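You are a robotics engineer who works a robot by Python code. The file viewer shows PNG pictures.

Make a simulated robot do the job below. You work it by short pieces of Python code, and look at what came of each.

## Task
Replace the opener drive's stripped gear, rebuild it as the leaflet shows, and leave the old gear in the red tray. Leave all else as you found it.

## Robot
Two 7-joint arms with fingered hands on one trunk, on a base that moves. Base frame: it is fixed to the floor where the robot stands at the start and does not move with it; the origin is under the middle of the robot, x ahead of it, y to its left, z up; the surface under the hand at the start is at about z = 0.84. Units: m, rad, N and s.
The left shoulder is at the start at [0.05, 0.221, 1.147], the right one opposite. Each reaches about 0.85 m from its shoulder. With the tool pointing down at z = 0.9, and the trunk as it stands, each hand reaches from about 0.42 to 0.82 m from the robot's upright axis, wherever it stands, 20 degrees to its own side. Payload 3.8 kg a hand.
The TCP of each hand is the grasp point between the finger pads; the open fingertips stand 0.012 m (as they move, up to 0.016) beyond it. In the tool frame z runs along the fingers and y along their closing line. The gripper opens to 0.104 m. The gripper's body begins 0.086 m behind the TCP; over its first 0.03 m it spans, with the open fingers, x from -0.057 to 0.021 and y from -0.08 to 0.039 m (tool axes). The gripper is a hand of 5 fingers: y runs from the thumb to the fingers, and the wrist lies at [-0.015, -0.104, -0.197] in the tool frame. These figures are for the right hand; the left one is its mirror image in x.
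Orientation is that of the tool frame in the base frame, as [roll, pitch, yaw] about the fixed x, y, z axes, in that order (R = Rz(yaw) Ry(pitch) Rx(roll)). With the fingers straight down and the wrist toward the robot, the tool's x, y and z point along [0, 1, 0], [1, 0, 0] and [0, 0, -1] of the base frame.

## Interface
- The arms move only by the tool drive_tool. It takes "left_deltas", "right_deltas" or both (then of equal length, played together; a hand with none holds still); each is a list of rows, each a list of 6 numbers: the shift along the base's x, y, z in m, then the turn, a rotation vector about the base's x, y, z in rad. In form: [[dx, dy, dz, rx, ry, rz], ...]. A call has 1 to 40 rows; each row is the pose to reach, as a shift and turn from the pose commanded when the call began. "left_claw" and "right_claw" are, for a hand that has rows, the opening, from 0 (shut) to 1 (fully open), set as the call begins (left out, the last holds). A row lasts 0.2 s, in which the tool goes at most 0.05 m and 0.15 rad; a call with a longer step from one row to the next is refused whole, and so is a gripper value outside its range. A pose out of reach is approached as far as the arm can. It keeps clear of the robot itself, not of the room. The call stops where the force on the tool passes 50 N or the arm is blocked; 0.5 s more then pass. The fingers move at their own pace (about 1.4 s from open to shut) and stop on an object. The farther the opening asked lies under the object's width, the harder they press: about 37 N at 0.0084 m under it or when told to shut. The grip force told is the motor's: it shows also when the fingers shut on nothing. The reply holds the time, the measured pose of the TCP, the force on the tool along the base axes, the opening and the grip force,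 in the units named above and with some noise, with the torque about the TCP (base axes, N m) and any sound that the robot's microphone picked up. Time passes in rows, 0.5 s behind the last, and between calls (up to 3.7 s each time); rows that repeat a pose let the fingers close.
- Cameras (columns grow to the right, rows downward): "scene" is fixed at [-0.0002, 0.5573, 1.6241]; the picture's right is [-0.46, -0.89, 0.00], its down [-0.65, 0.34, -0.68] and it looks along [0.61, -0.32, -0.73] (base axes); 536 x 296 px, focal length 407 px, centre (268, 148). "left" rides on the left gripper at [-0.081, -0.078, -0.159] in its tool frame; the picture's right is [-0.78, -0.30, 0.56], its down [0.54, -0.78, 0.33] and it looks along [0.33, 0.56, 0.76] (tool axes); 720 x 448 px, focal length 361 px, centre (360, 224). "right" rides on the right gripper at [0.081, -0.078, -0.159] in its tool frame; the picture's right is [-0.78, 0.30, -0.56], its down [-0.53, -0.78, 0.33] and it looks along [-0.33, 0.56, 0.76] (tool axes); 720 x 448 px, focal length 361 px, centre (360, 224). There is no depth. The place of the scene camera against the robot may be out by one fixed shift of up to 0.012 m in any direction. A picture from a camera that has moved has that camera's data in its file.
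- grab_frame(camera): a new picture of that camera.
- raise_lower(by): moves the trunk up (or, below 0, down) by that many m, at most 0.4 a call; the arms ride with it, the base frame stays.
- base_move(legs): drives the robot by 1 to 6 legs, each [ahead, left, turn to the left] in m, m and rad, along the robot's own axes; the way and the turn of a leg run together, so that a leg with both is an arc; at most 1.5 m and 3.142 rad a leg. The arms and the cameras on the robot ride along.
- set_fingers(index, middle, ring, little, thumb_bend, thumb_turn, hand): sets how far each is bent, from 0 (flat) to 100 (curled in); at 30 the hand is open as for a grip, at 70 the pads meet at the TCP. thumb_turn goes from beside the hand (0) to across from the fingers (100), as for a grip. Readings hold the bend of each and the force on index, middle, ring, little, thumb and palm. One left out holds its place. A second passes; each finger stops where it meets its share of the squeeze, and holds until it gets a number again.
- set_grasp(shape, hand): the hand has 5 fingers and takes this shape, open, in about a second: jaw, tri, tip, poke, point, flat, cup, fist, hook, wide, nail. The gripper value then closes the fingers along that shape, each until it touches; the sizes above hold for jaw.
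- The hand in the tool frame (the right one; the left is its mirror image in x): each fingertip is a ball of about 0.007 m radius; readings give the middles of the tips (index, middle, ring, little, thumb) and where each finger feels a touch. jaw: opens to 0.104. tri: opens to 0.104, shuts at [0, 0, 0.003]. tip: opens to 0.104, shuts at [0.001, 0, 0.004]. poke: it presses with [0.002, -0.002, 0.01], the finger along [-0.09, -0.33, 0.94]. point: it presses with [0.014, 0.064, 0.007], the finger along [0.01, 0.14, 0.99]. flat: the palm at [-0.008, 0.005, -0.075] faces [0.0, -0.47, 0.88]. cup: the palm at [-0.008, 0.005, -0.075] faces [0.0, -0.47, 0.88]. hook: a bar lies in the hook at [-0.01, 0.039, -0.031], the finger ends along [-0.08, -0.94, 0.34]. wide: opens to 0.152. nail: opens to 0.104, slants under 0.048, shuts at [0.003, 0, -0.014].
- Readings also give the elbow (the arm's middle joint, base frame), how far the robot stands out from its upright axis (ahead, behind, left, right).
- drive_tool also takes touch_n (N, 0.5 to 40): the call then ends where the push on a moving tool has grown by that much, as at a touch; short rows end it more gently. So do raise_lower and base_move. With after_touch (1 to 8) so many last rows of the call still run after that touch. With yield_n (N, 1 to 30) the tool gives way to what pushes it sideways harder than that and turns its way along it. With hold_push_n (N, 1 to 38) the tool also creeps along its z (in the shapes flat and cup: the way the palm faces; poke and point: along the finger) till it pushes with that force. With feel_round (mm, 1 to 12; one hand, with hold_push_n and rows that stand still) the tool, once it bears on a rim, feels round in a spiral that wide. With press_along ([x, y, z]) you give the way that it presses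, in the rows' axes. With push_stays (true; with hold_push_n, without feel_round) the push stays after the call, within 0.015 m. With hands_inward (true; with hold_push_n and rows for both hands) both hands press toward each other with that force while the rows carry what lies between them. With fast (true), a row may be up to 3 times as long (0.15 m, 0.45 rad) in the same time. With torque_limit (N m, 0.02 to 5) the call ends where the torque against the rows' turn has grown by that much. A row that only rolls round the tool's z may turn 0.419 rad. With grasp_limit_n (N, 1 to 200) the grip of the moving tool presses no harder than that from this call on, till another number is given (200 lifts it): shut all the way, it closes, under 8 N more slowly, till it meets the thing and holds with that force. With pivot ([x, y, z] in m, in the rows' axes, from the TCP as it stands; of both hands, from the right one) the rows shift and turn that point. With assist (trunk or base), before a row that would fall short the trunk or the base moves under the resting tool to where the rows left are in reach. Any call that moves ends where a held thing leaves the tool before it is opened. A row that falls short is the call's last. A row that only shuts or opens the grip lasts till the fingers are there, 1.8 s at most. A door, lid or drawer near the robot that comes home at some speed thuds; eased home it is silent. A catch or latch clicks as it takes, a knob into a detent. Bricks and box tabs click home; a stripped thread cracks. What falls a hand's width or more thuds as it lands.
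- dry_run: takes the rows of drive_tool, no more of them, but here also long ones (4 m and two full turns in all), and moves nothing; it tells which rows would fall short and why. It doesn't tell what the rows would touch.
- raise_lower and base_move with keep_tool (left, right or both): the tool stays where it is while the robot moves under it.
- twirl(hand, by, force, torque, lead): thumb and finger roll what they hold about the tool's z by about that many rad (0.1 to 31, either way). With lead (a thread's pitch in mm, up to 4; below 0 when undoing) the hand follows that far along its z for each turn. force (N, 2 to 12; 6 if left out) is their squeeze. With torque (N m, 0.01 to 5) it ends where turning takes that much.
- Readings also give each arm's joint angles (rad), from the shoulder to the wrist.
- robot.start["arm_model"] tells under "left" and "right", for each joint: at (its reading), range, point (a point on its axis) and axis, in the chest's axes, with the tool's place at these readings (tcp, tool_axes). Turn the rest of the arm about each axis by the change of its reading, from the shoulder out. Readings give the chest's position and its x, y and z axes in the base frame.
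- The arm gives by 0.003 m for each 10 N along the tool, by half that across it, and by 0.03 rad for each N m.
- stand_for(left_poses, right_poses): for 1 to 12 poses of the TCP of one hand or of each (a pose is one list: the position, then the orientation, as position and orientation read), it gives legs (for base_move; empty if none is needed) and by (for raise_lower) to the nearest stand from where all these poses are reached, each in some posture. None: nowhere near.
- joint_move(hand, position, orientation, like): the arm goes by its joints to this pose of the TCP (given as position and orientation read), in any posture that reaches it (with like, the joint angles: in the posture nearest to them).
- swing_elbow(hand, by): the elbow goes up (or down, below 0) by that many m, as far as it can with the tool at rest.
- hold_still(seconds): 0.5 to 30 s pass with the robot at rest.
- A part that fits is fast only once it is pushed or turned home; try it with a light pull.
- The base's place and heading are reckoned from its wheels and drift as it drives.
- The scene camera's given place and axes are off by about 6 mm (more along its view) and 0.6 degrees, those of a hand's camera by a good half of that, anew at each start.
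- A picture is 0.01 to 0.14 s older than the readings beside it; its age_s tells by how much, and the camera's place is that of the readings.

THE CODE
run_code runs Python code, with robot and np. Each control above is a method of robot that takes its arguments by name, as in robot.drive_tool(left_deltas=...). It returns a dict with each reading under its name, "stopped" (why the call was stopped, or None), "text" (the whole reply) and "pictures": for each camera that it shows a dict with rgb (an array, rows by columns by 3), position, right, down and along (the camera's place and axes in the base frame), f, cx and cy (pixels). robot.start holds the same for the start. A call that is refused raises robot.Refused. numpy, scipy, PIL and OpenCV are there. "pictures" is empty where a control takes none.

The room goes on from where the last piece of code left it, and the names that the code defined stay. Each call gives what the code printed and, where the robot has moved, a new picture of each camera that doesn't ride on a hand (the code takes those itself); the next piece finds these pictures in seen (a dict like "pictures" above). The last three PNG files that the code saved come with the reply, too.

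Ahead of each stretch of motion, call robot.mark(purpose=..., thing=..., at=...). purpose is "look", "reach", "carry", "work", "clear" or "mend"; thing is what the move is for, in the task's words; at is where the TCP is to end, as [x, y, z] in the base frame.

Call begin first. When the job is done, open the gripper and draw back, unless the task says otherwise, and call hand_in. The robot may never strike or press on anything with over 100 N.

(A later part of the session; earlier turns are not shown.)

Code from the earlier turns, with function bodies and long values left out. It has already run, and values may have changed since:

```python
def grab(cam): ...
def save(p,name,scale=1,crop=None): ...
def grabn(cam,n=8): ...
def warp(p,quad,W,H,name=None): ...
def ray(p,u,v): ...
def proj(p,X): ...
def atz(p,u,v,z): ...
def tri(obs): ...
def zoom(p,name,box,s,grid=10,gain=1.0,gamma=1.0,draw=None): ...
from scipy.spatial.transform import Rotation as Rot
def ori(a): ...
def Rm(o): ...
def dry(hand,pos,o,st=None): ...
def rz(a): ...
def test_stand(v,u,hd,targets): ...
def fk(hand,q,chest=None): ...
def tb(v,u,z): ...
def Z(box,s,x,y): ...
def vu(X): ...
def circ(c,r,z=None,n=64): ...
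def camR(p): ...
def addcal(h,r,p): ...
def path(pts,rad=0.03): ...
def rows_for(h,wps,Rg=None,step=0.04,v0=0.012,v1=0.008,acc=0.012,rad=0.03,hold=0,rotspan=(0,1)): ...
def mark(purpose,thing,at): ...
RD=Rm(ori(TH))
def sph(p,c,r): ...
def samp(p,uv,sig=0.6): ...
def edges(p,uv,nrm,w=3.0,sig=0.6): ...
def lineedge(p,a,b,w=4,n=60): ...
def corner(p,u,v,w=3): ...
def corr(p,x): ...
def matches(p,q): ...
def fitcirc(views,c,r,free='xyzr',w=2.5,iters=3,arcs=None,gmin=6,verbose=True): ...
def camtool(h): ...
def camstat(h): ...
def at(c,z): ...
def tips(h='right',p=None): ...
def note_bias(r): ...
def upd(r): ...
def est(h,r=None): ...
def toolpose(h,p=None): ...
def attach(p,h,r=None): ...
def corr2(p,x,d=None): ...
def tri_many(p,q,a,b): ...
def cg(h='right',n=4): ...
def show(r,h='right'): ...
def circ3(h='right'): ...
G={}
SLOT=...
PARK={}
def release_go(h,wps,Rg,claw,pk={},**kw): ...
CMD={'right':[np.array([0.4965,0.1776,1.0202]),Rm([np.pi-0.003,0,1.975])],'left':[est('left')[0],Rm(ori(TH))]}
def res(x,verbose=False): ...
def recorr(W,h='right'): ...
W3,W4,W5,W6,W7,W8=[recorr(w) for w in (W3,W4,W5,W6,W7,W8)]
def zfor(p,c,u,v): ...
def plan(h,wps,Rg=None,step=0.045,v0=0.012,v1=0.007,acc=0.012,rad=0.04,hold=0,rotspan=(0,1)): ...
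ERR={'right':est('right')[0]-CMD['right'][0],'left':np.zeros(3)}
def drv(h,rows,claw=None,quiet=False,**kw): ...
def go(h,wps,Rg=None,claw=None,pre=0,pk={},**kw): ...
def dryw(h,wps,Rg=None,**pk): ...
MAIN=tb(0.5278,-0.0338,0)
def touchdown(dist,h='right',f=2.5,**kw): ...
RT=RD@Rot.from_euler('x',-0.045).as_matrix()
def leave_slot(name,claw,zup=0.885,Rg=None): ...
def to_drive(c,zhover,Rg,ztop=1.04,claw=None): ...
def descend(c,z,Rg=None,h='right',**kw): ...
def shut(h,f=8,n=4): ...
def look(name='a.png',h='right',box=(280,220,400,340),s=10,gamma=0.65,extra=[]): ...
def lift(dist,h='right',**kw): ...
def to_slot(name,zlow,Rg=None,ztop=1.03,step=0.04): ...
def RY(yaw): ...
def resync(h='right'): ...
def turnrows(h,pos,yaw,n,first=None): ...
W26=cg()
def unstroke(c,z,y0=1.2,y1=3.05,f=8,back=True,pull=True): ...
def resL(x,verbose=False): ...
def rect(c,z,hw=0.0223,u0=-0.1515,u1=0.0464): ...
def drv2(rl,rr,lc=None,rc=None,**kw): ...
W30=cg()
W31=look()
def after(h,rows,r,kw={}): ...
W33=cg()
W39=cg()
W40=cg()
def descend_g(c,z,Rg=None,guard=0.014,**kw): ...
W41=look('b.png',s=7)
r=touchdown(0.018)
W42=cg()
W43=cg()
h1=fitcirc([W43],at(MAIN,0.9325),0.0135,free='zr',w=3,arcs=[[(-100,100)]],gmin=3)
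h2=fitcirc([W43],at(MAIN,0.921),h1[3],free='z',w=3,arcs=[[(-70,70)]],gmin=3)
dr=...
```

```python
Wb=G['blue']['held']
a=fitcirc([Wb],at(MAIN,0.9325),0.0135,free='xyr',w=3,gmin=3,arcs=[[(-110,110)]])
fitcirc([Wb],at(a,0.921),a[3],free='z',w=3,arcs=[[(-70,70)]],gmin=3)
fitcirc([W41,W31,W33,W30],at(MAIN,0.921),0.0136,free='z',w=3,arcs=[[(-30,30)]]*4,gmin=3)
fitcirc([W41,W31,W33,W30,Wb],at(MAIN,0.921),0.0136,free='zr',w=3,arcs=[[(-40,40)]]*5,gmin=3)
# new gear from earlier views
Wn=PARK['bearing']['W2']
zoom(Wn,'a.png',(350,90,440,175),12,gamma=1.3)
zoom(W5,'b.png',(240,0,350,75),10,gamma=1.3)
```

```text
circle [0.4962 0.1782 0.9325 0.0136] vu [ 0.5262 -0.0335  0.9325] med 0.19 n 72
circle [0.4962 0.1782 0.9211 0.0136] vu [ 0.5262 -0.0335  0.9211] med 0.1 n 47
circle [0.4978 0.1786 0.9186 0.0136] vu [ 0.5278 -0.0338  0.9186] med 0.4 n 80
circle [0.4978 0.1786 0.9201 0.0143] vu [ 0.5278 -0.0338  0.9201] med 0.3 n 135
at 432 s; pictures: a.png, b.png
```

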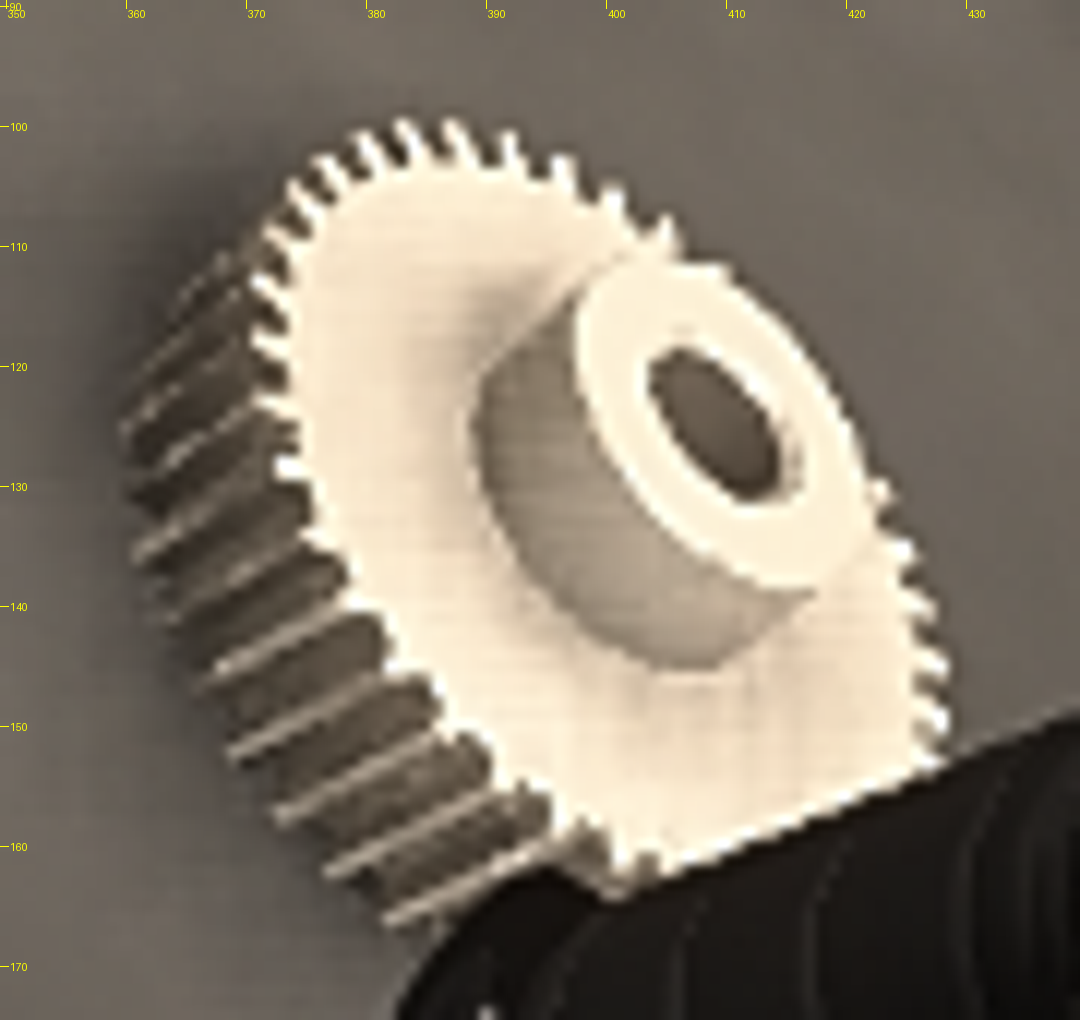

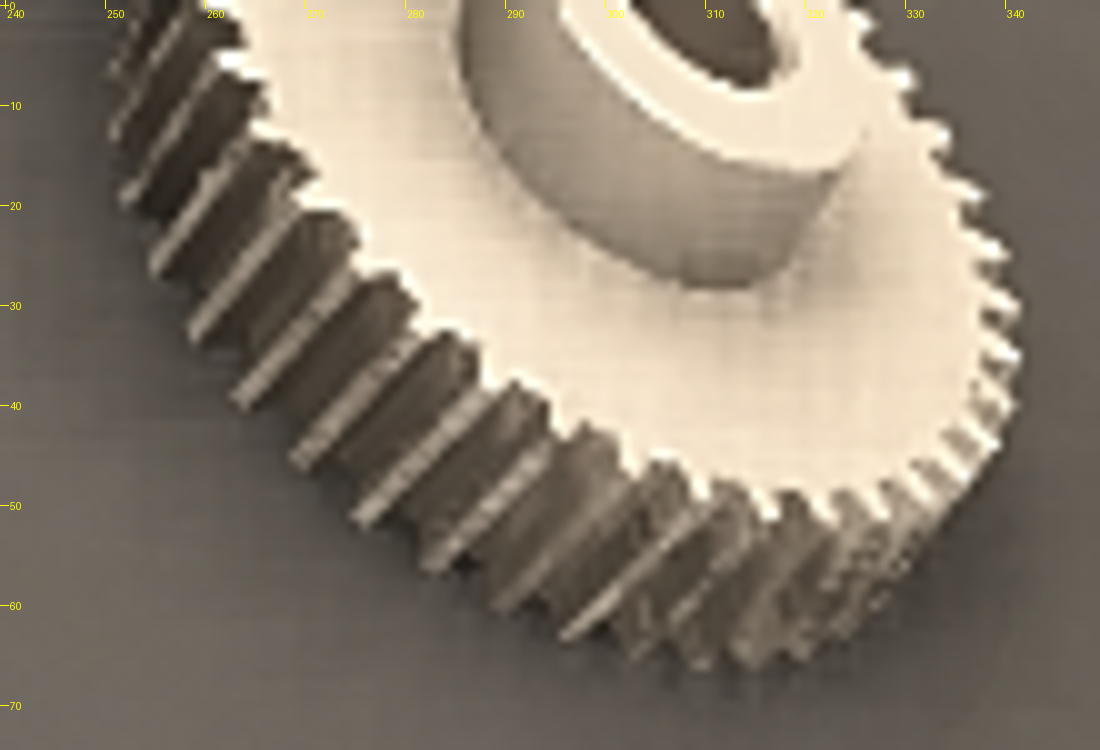

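```python
ERR['right']=np.array([0,0.0008,-0.0005])
r=descend_g(MAIN,0.9332,claw=0.37)
print(r['right_finger forces'])
if not r['stopped']:
    r=shut('right',10,4)
W44=look('a.png',box=(250,190,420,370),s=7);print(circ3())
G['old']=dict(p=est('right')[0],W=W44)
```

```text
t 434.5 stopped: None | pos [0.498, 0.1774, 0.9337] est [0.4987 0.1786 0.9313] vu [ 0.5286 -0.0342] ori [3.096, -0.002, 1.985]
   F [0.4, 0.2, 2.5] Fvu [0.4 0.  2.5] T [0.03, 0.03, 0.01] w 0.037 grip 0.1 ff [0.0, 0.0, 0.0, 0.0, 1.7, 0.0] tips [[0.0087, 0.0257, 0.0043], [-0.0088, 0.0266, 0.0038], [0.0003, -0.0267, 0.0029]]
  > right_touch: [-, -, -, -, [0.003, -0.0301, 0.0122]]
   rows 3 cmd [0.4978 0.1782 0.933 ] est-cmd mm [ 0.9  0.4 -1.7] q [2.061, 0.187, -1.899, 1.998, -2.047, 1.372, -1.229]
[0.0, 0.0, 0.0, 0.0, 1.7, 0.0]
t 436.4 stopped: None | pos [0.4977, 0.1772, 0.9339] est [0.4979 0.1788 0.9313] vu [ 0.528  -0.0337] ori [3.096, -0.002, 1.985]
   F [-0.5, -1.1, 0.8] Fvu [-0.9 -0.8  0.8] T [-0.02, 0.05, -0.02] w 0.0204 grip 7.1 ff [3.8, 3.2, 0.1, 0.0, 7.9, 0.0] tips [[0.0093, 0.0171, 0.0046], [-0.0079, 0.0174, 0.0044], [0.0008, -0.019, 0.0031]]
  > left_mean force: [0.08, 0.01, 0.15]
  > right_mean force: [-0.52, -0.42, 0.65]
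  > right_touch: [[0.0083, 0.0111, 0.0035], [-0.0059, 0.0118, 0.0033], -, -, [0.0013, -0.0135, 0.0032]]
   rows 4 cmd [0.4978 0.1782 0.933 ] est-cmd mm [ 0.1  0.6 -1.7] q [2.061, 0.185, -1.899, 1.998, -2.047, 1.372, -1.227]
(array([0.0004, 0.0001]), np.float64(0.012148631242385018), array([0.498 , 0.1793, 0.9273]))
at 436 s; pictures: scene, a.png
```

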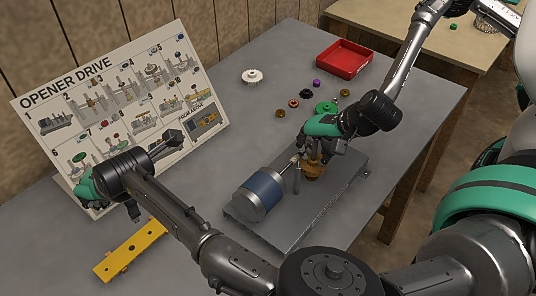

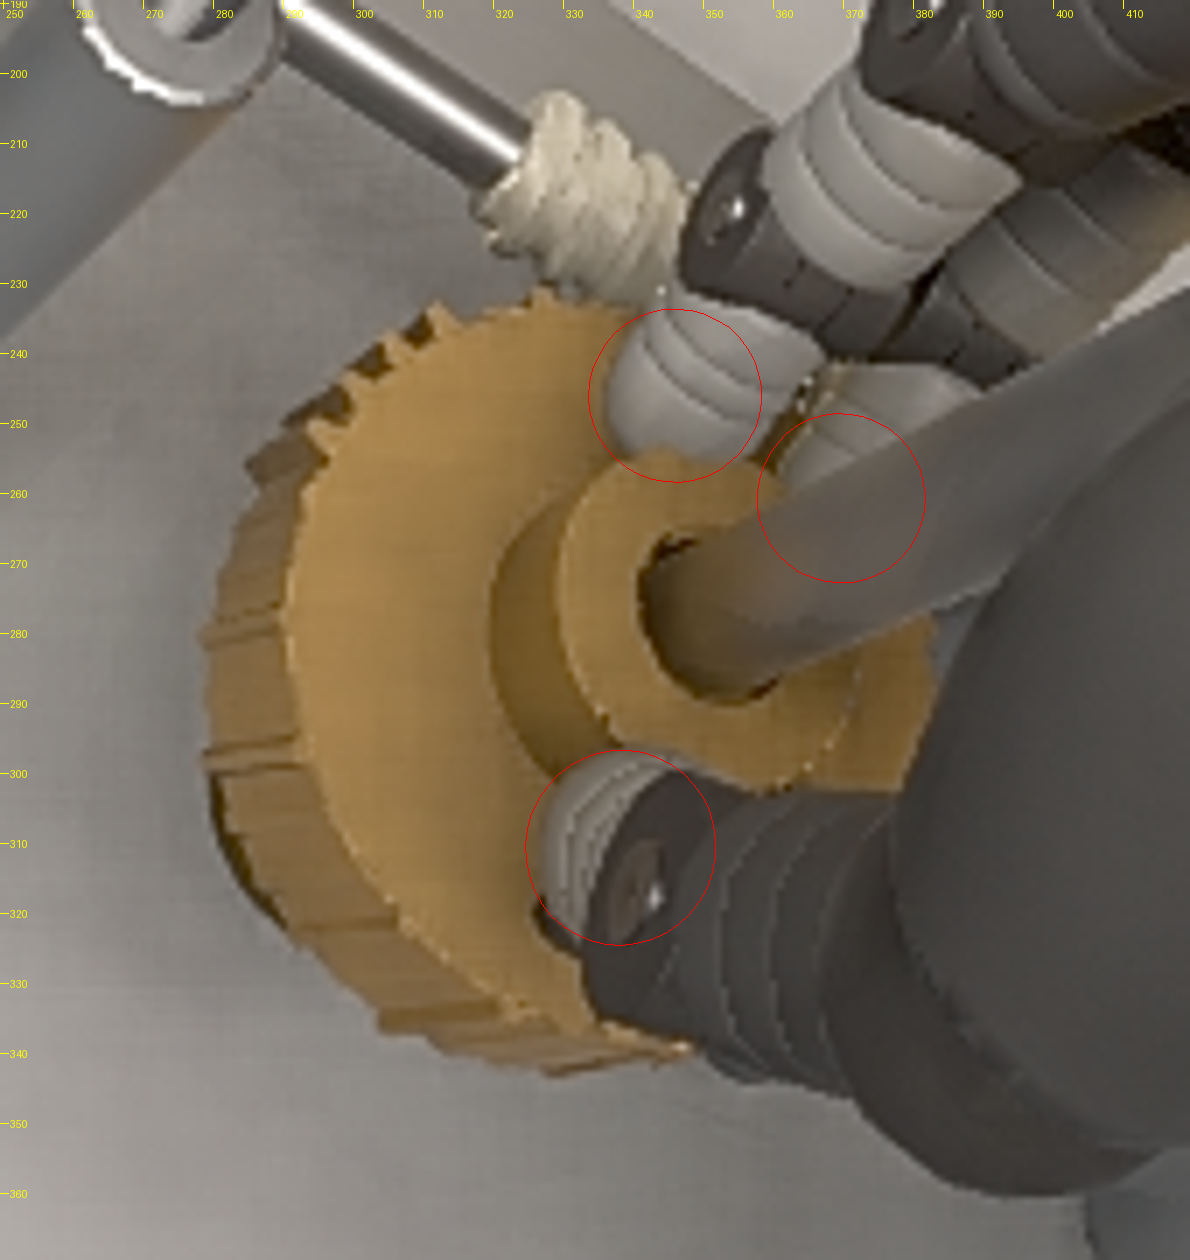

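```python
TRAY=tb(0.74,-0.515,0)
mark('carry','stripped gear',at(TRAY,0.875))
r=drv('right',[[0,0,0.005*(i+1)] for i in range(5)],touch_n=8)
W45=look('b.png',box=(230,190,420,370),s=6)
if not r['stopped'] and r['right_finger forces'][4]>3:
    r=lift(0.085)
    W46=look('a.png',box=(210,190,420,380),s=6)
    zoom(grabn('scene',6),'c.png',(280,90,370,200),10,gamma=0.8)
```

```text
t 437.9 stopped: None | pos [0.497, 0.1787, 0.9572] est [0.4982 0.1783 0.9566] vu [ 0.528  -0.0342] ori [3.096, -0.002, 1.986]
   F [-0.4, -0.6, -1.0] Fvu [-0.6 -0.4 -1. ] T [-0.02, 0.04, 0.01] w 0.0205 grip 9.0 ff [3.9, 3.1, 0.1, 0.0, 7.2, 0.0] tips [[0.0093, 0.0171, 0.0046], [-0.0079, 0.0174, 0.0044], [0.0008, -0.019, 0.0031]]
  > right_touch: [[0.008, 0.0123, 0.0029], [-0.0056, 0.012, 0.002], -, -, [0.002, -0.0133, 0.003]]
   rows 5 cmd [0.4978 0.1782 0.958 ] est-cmd mm [ 0.4  0.1 -1.4] q [2.098, 0.204, -1.854, 2.002, -1.993, 1.395, -1.267]
t 440.2 stopped: None | pos [0.4965, 0.1773, 1.0431] est [0.4968 0.1764 1.0434] vu [ 0.526  -0.0354] ori [3.096, -0.002, 1.985]
   F [0.9, -0.4, -1.4] Fvu [ 0.7 -0.7 -1.4] T [0.02, 0.01, 0.01] w 0.0214 grip 6.6 ff [5.1, 2.4, 0.0, 0.0, 6.9, 0.0] tips [[0.007, 0.0179, 0.0045], [-0.0087, 0.017, 0.0041], [0.0001, -0.0192, 0.0025]]
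  > right_touch: [[0.0073, 0.013, 0.0042], [-0.006, 0.0118, 0.0047], -, -, [0.0021, -0.0137, 0.0025]]
   rows 9 cmd [0.4978 0.1782 1.043 ] est-cmd mm [-1.  -1.8  0.4] q [2.215, 0.248, -1.716, 1.963, -1.812, 1.463, -1.403]
at 440 s; pictures: scene, b.png, a.png, c.png
```

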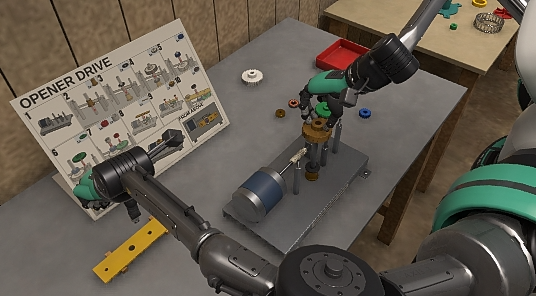

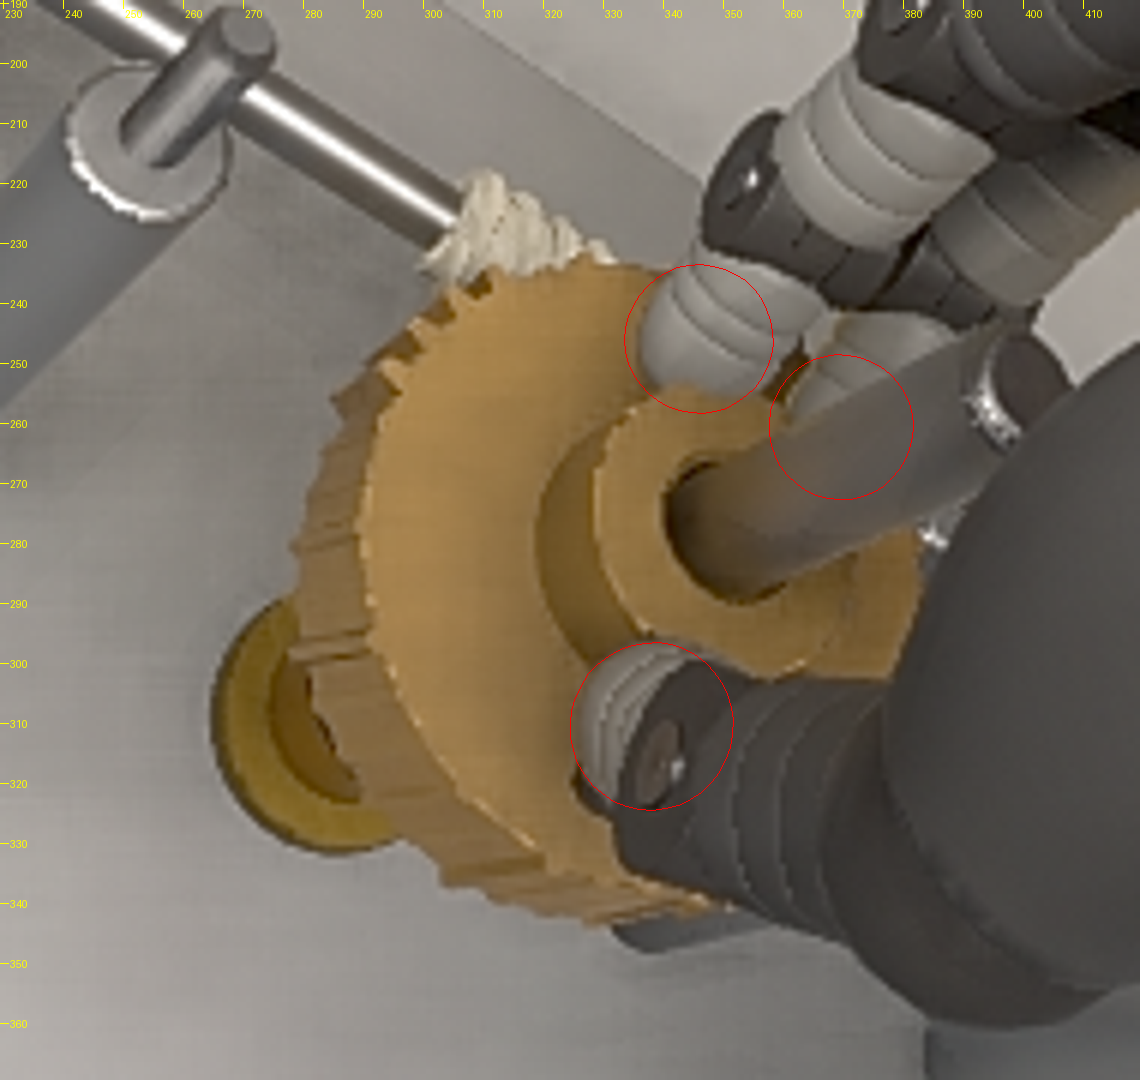

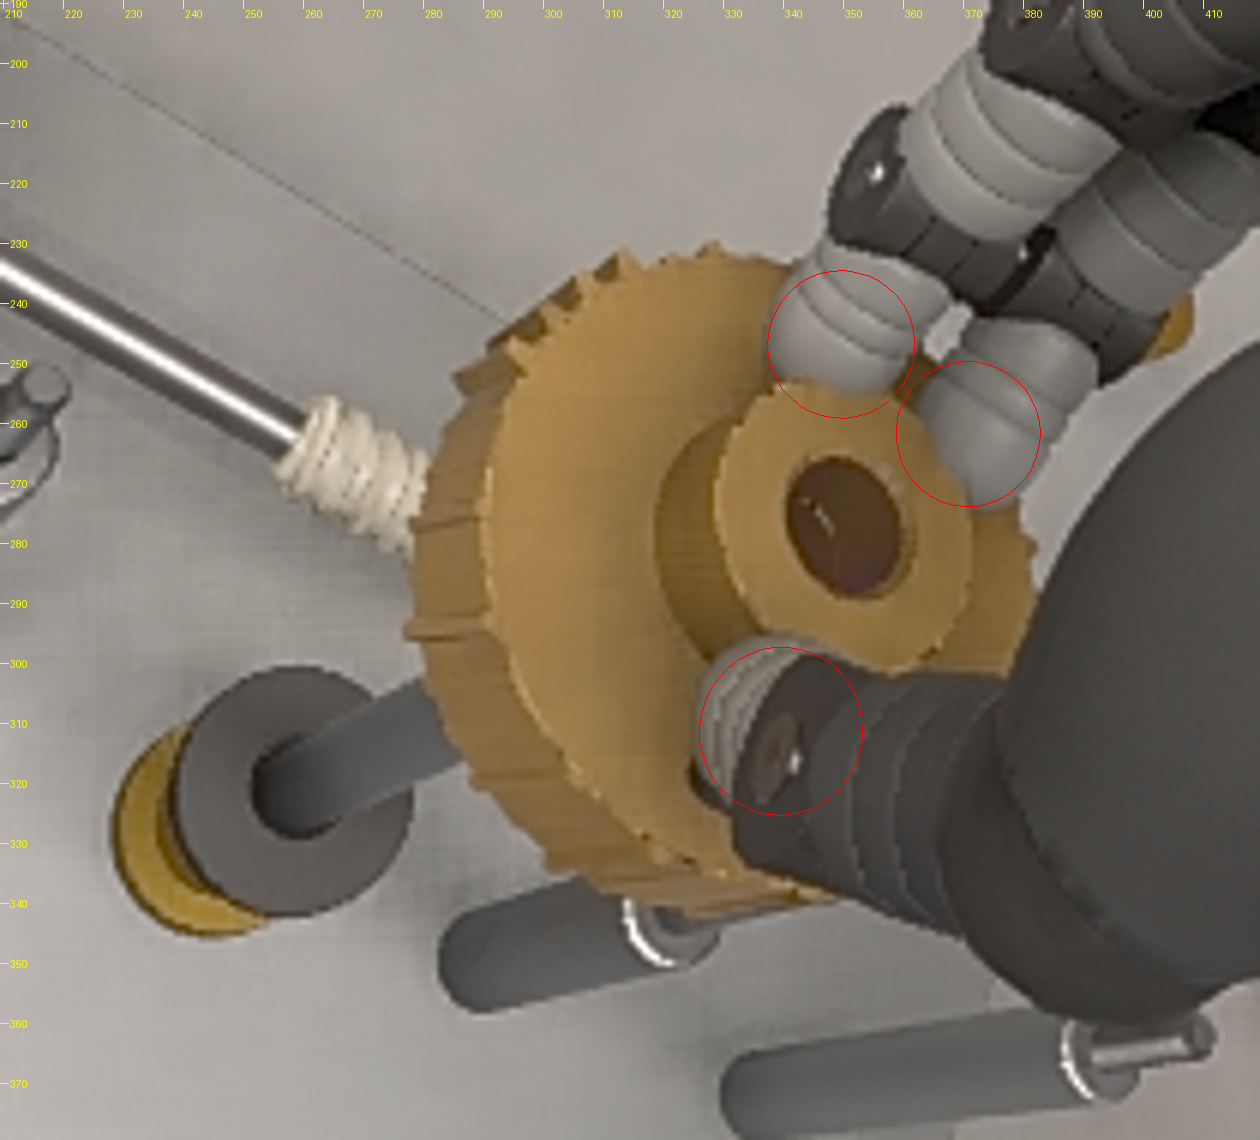

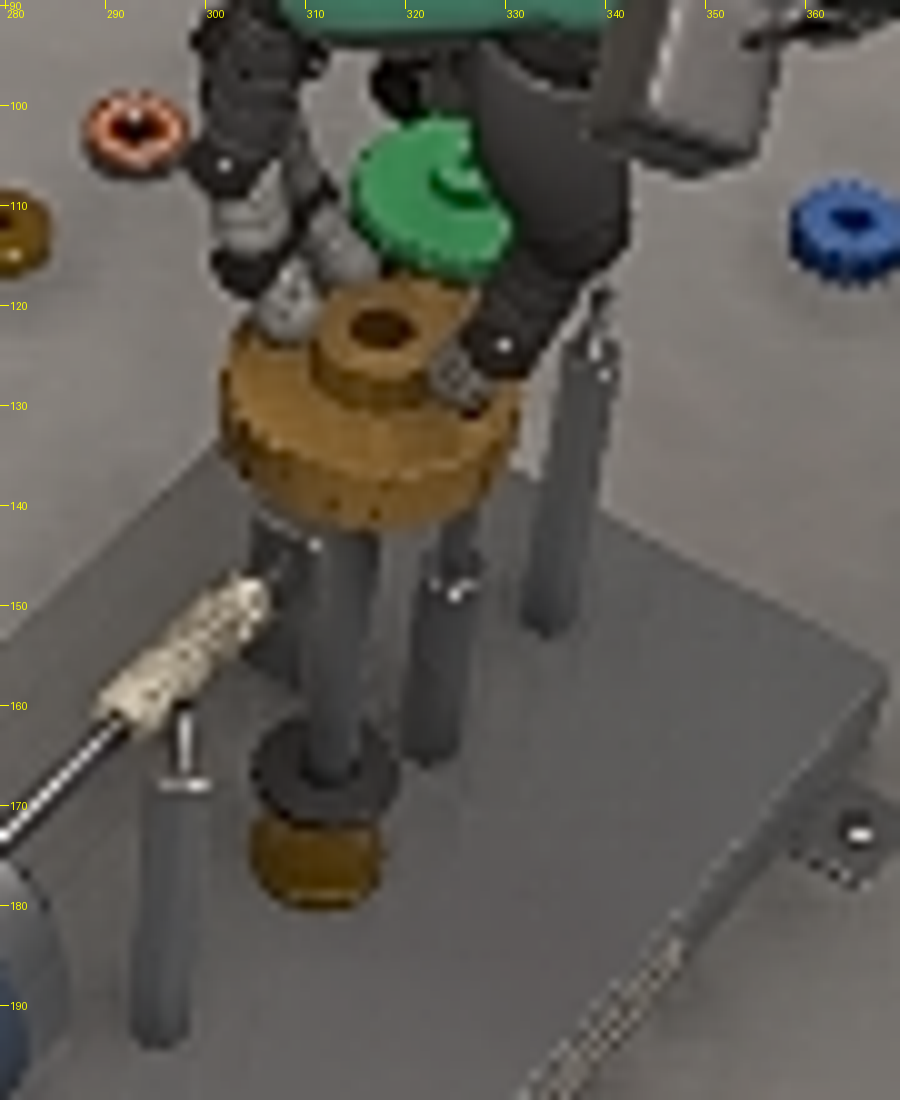

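```python
import inspect
S=grabn('scene',6); save(S,'s.png',3)
W=cg('right'); save(W,'w.png',2)
```

```text
at 440 s; pictures: s.png, w.png
```

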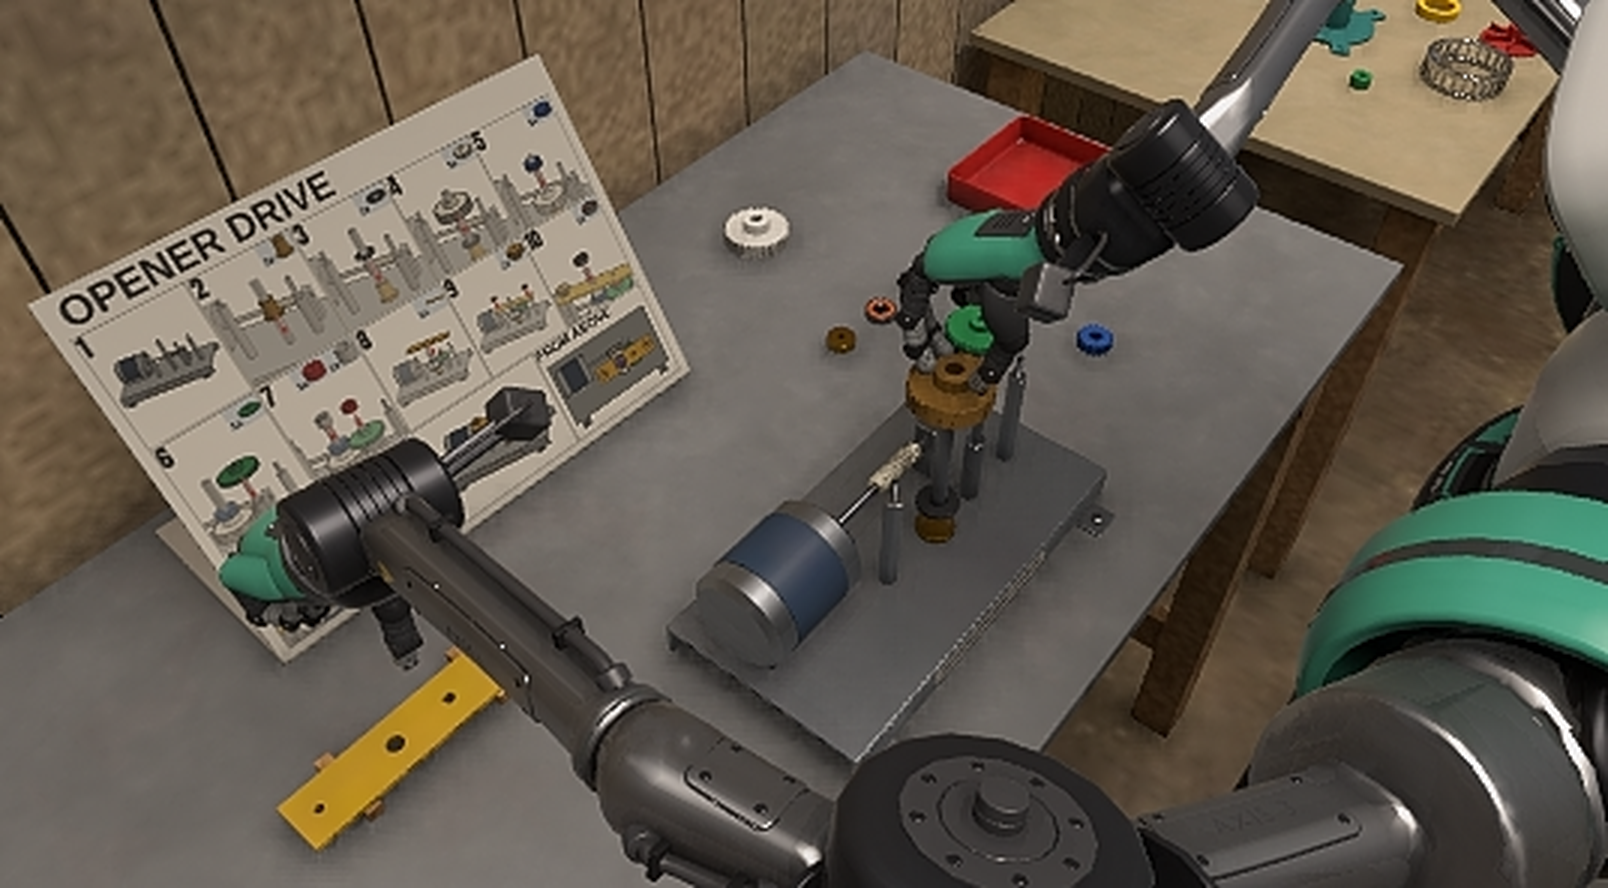

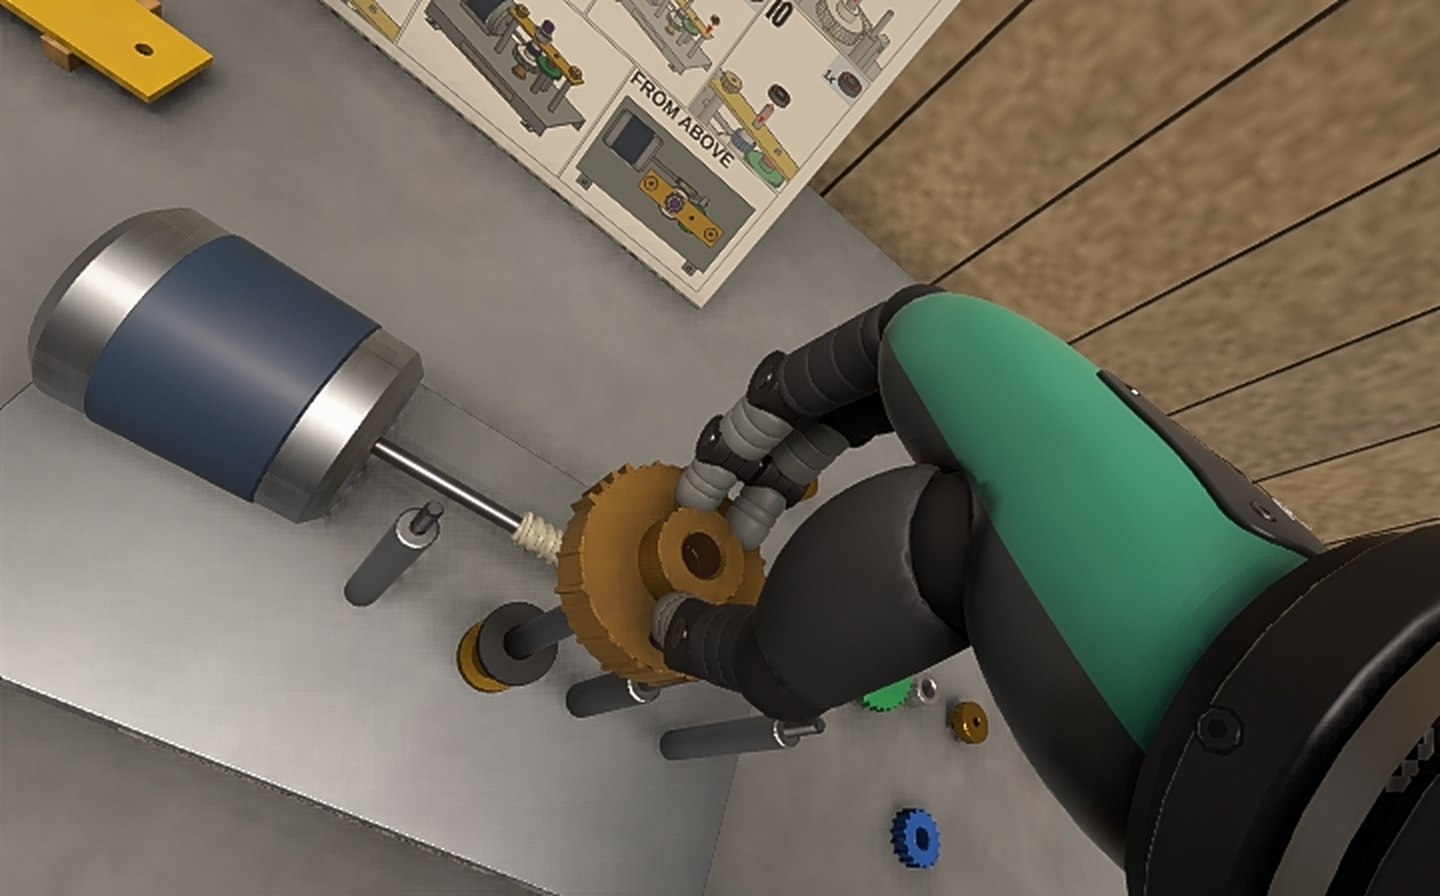

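```python
G['old']['held']=W
print(Rot.from_matrix(RT).as_euler('xyz'), Rot.from_matrix(RD).as_euler('xyz'), Rot.from_matrix(ori(0.1)).as_euler('xyz') if np.array(ori(0.1)).shape==(3,3) else ori(0.1))
def RTy(yaw,t=-0.045):
    # RT turned about the vertical to the given yaw
    y0=Rot.from_matrix(RD).as_euler('xyz')[2]
    return Rot.from_rotvec([0,0,yaw-y0]).as_matrix()@RT
p=CMD['right'][0]
for yaw in [1.979,1.8,1.67,1.5]:
    wps=[at(p+(TRAY-at(p,0))*0.3,1.04),at(TRAY,0.96),at(TRAY,0.872)]
    print(yaw,dryw('right',wps,RTy(yaw)))
S0=robot.start['pictures']['scene']
for px in [(1025/3,118/3),(948/3,175/3)]:
    print(vu(atz(S,px[0],px[1],0.87)))
zoom(PARK['nutR']['W2'],'a.png',(0,0,720,448),2,draw=[(circ(TRAY,0.033,0.844),(0,255,0))])
zoom(S0,'b.png',(280,20,420,110),9,draw=[(circ(TRAY,0.033,0.844),(0,255,0))])
```

```text
[3.0966 0.     1.9792] [3.1416 0.     1.9792] [3.141592653589793, 0, 1.6707963267948966]
1.979 True
1.8 True
1.67 True
1.5 True
[ 0.7925 -0.5875  0.87  ]
[ 0.7968 -0.4404  0.87  ]
at 440 s; pictures: scene, a.png, b.png
```

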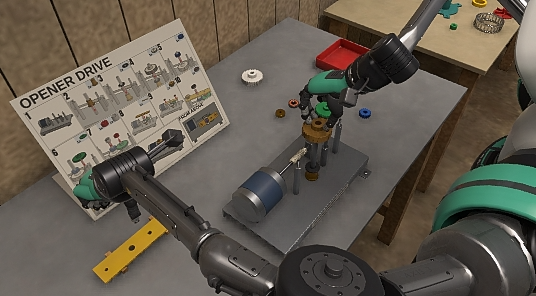

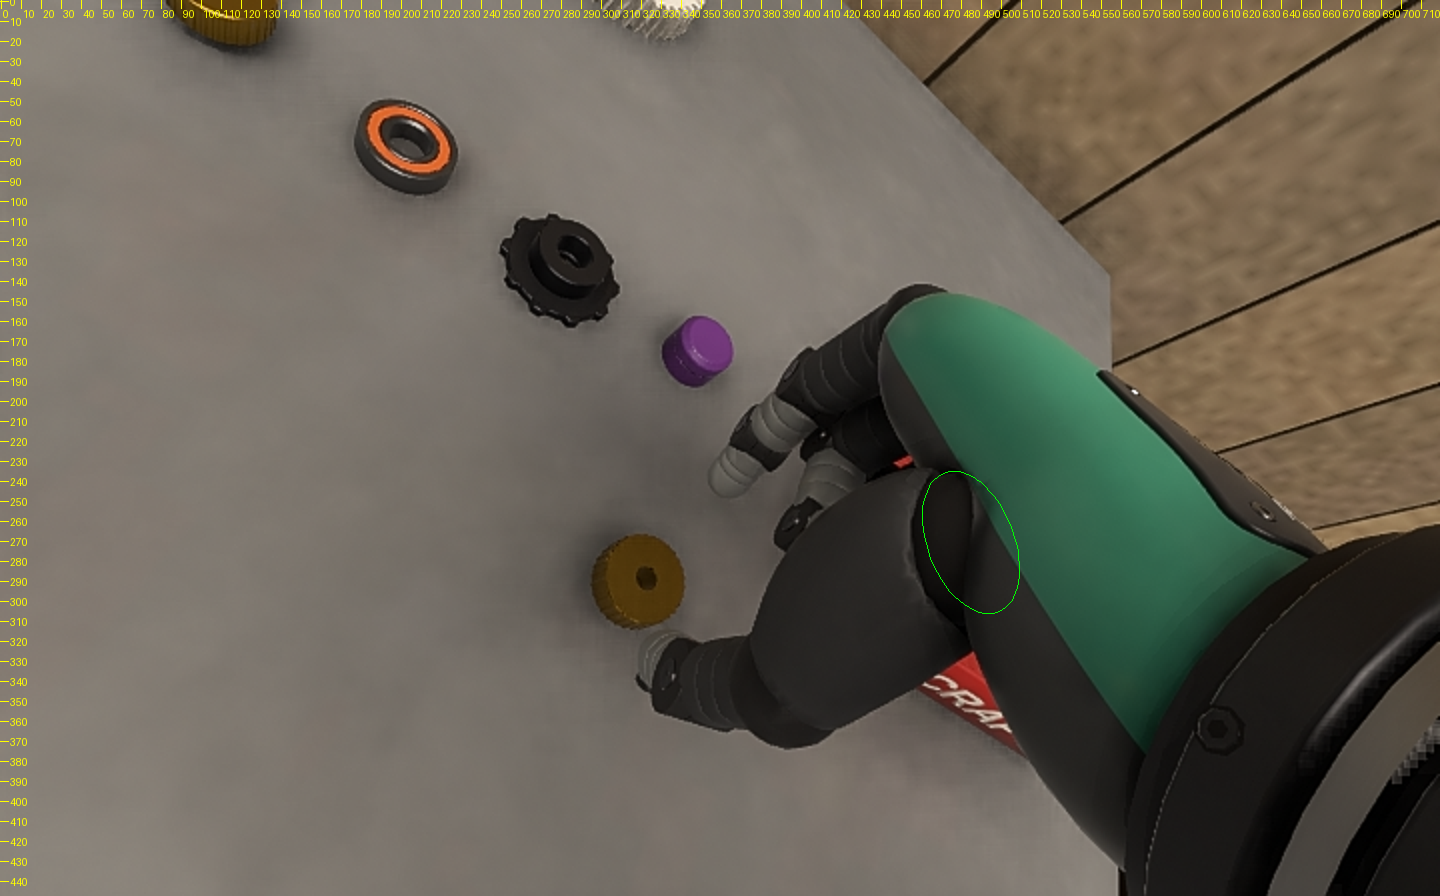

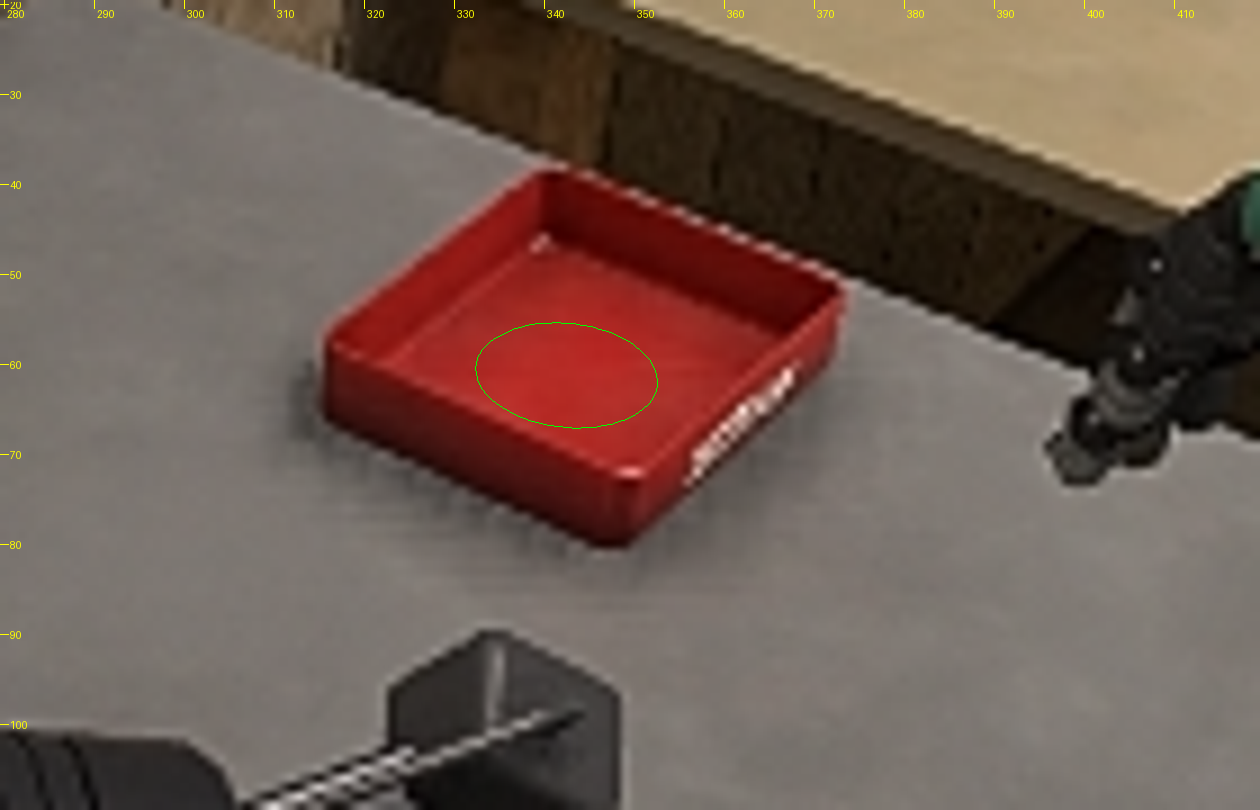

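```python
TRAY=tb(0.732,-0.512,0)
mark('carry','stripped gear',at(TRAY,0.872))
p=CMD['right'][0]
wps=[at(p+(TRAY-at(p,0))*0.35,1.04),at(TRAY,0.96),at(TRAY,0.905)]
r=go('right',wps,RTy(1.75),pk=dict(step=0.045,rad=0.05,v1=0.01))
W=look('a.png',box=(0,0,720,448),s=2,gamma=0.8,extra=[(circ(TRAY,0.033,0.844),(0,255,0))])
```

```text
t 443.8 stopped: None | pos [0.876, -0.1793, 0.9056] est [ 0.8763 -0.1789  0.9054] vu [ 0.7332 -0.5123] ori [3.097, -0.003, 1.756]
   F [0.6, 0.1, 0.0] Fvu [ 0.6 -0.1  0. ] T [-0.02, -0.04, 0.0] w 0.0186 grip 7.2 ff [4.6, 2.5, 0.0, 0.0, 6.4, 0.0] tips [[0.0092, 0.0161, 0.0046], [-0.0092, 0.0157, 0.0043], [-0.0001, -0.0196, 0.0033]]
  > right_touch: [[0.0079, 0.0124, 0.0039], [-0.0049, 0.0128, 0.0041], -, -, [0.0007, -0.013, 0.0033]]
   rows 16 cmd [ 0.8751 -0.1792  0.905 ] est-cmd mm [1.2 0.2 0.4] q [1.939, 1.1, -2.016, 1.478, -1.937, 0.794, -2.325]
at 444 s; pictures: scene, a.png
```

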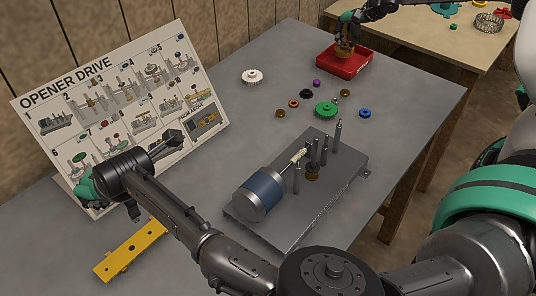

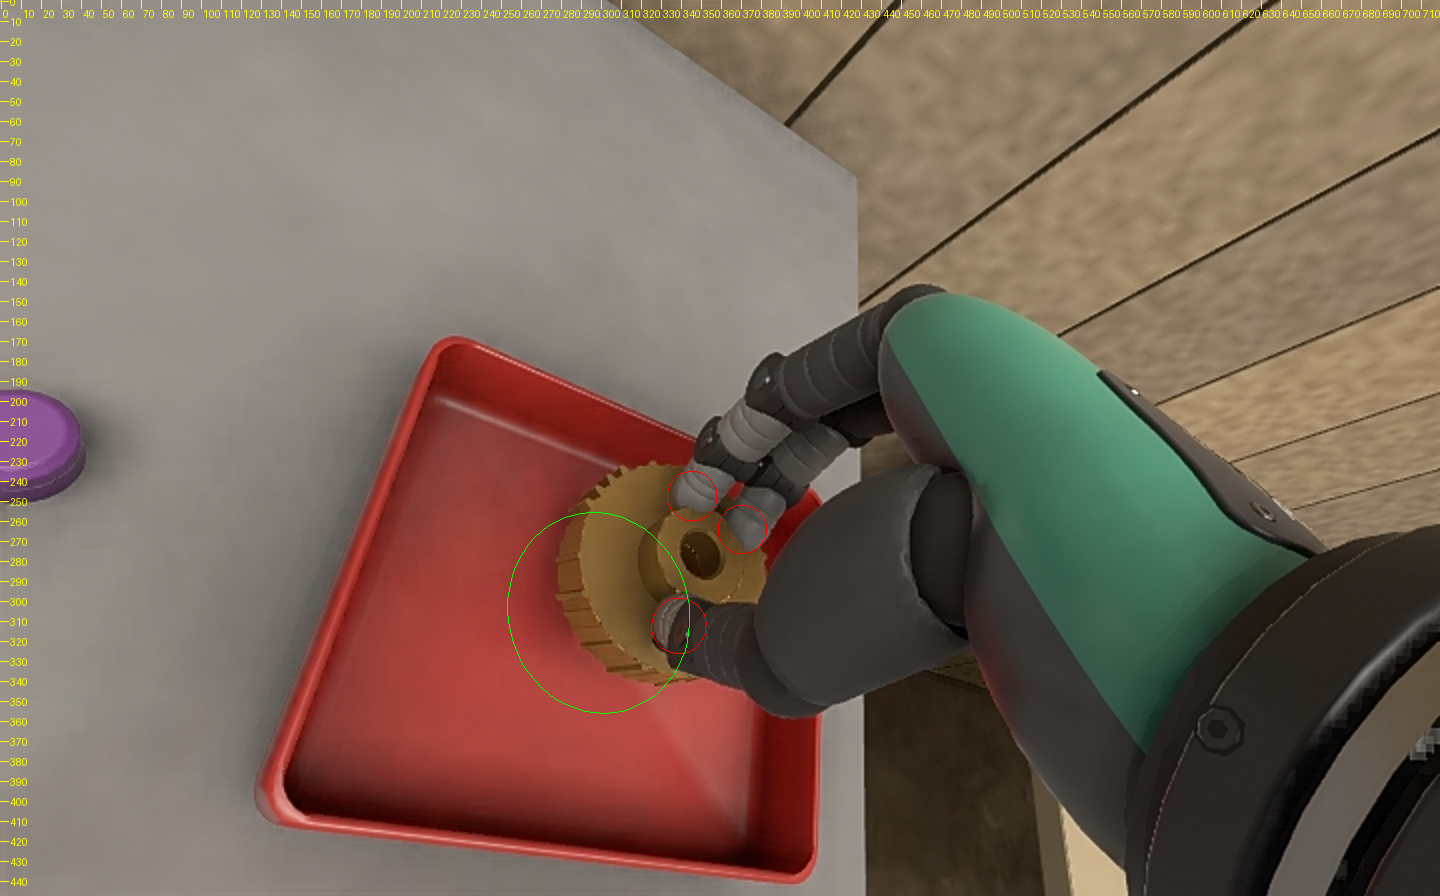

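```python
p=CMD['right'][0]
r=drv('right',[[0,0,-0.008],[0,0,-0.016],[0,0,-0.022],[0,0,-0.026],[0,0,-0.030],[0,0,-0.034],[0,0,-0.038]],touch_n=2.5)
W=look('a.png',box=(200,150,460,400),s=4,gamma=0.8)
# locate the new gear from stored views
for nm,V in [('bearing',PARK['bearing']['W2']),('W5',W5),('W26',W26)]:
    print(nm,proj(V,tb(0.905,-0.252,0.8675)),V['position'])
```

```text
t 446.1 stopped: stopped in row 7 (right hand): the force on the tool changed by as much as was asked; the commanded pose now lies on the row's line, as far along as the tool got | pos [0.8766, -0.1778, 0.8746] est [ 0.8768 -0.1782  0.8742] vu [ 0.7339 -0.5117] ori [3.099, -0.005, 1.755]
   F [0.3, 0.2, 0.4] Fvu [0.4 0.1 0.4] T [0.05, 0.02, 0.0] w 0.0202 grip 9.2 ff [6.4, 3.1, 0.1, 0.0, 8.4, 0.0] tips [[0.0076, 0.0175, 0.0044], [-0.0093, 0.0162, 0.0033], [0.0011, -0.0186, 0.0036]]
  > right_touch: [[0.0071, 0.0128, 0.004], [-0.0059, 0.0122, 0.0032], -, -, [0.0018, -0.0141, 0.0038]]
  > stopped in row 7 (right hand): the force on the tool changed by as much as was asked; the commanded pose now lies on the row's line, as far along as the tool got
   rows 7 cmd [ 0.8751 -0.1792  0.8742] est-cmd mm [1.7 1.  0. ] q [1.873, 1.082, -2.023, 1.454, -1.983, 0.733, -2.279]
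bearing [410.5298 118.3606] [0.6521 0.1047 1.0405]
W5 [308.5865  -7.9818] [ 0.7034 -0.0033  1.03  ]
W26 [267.1351 -19.5497] [0.4892 0.1928 1.1645]
at 446 s; pictures: scene, a.png
```

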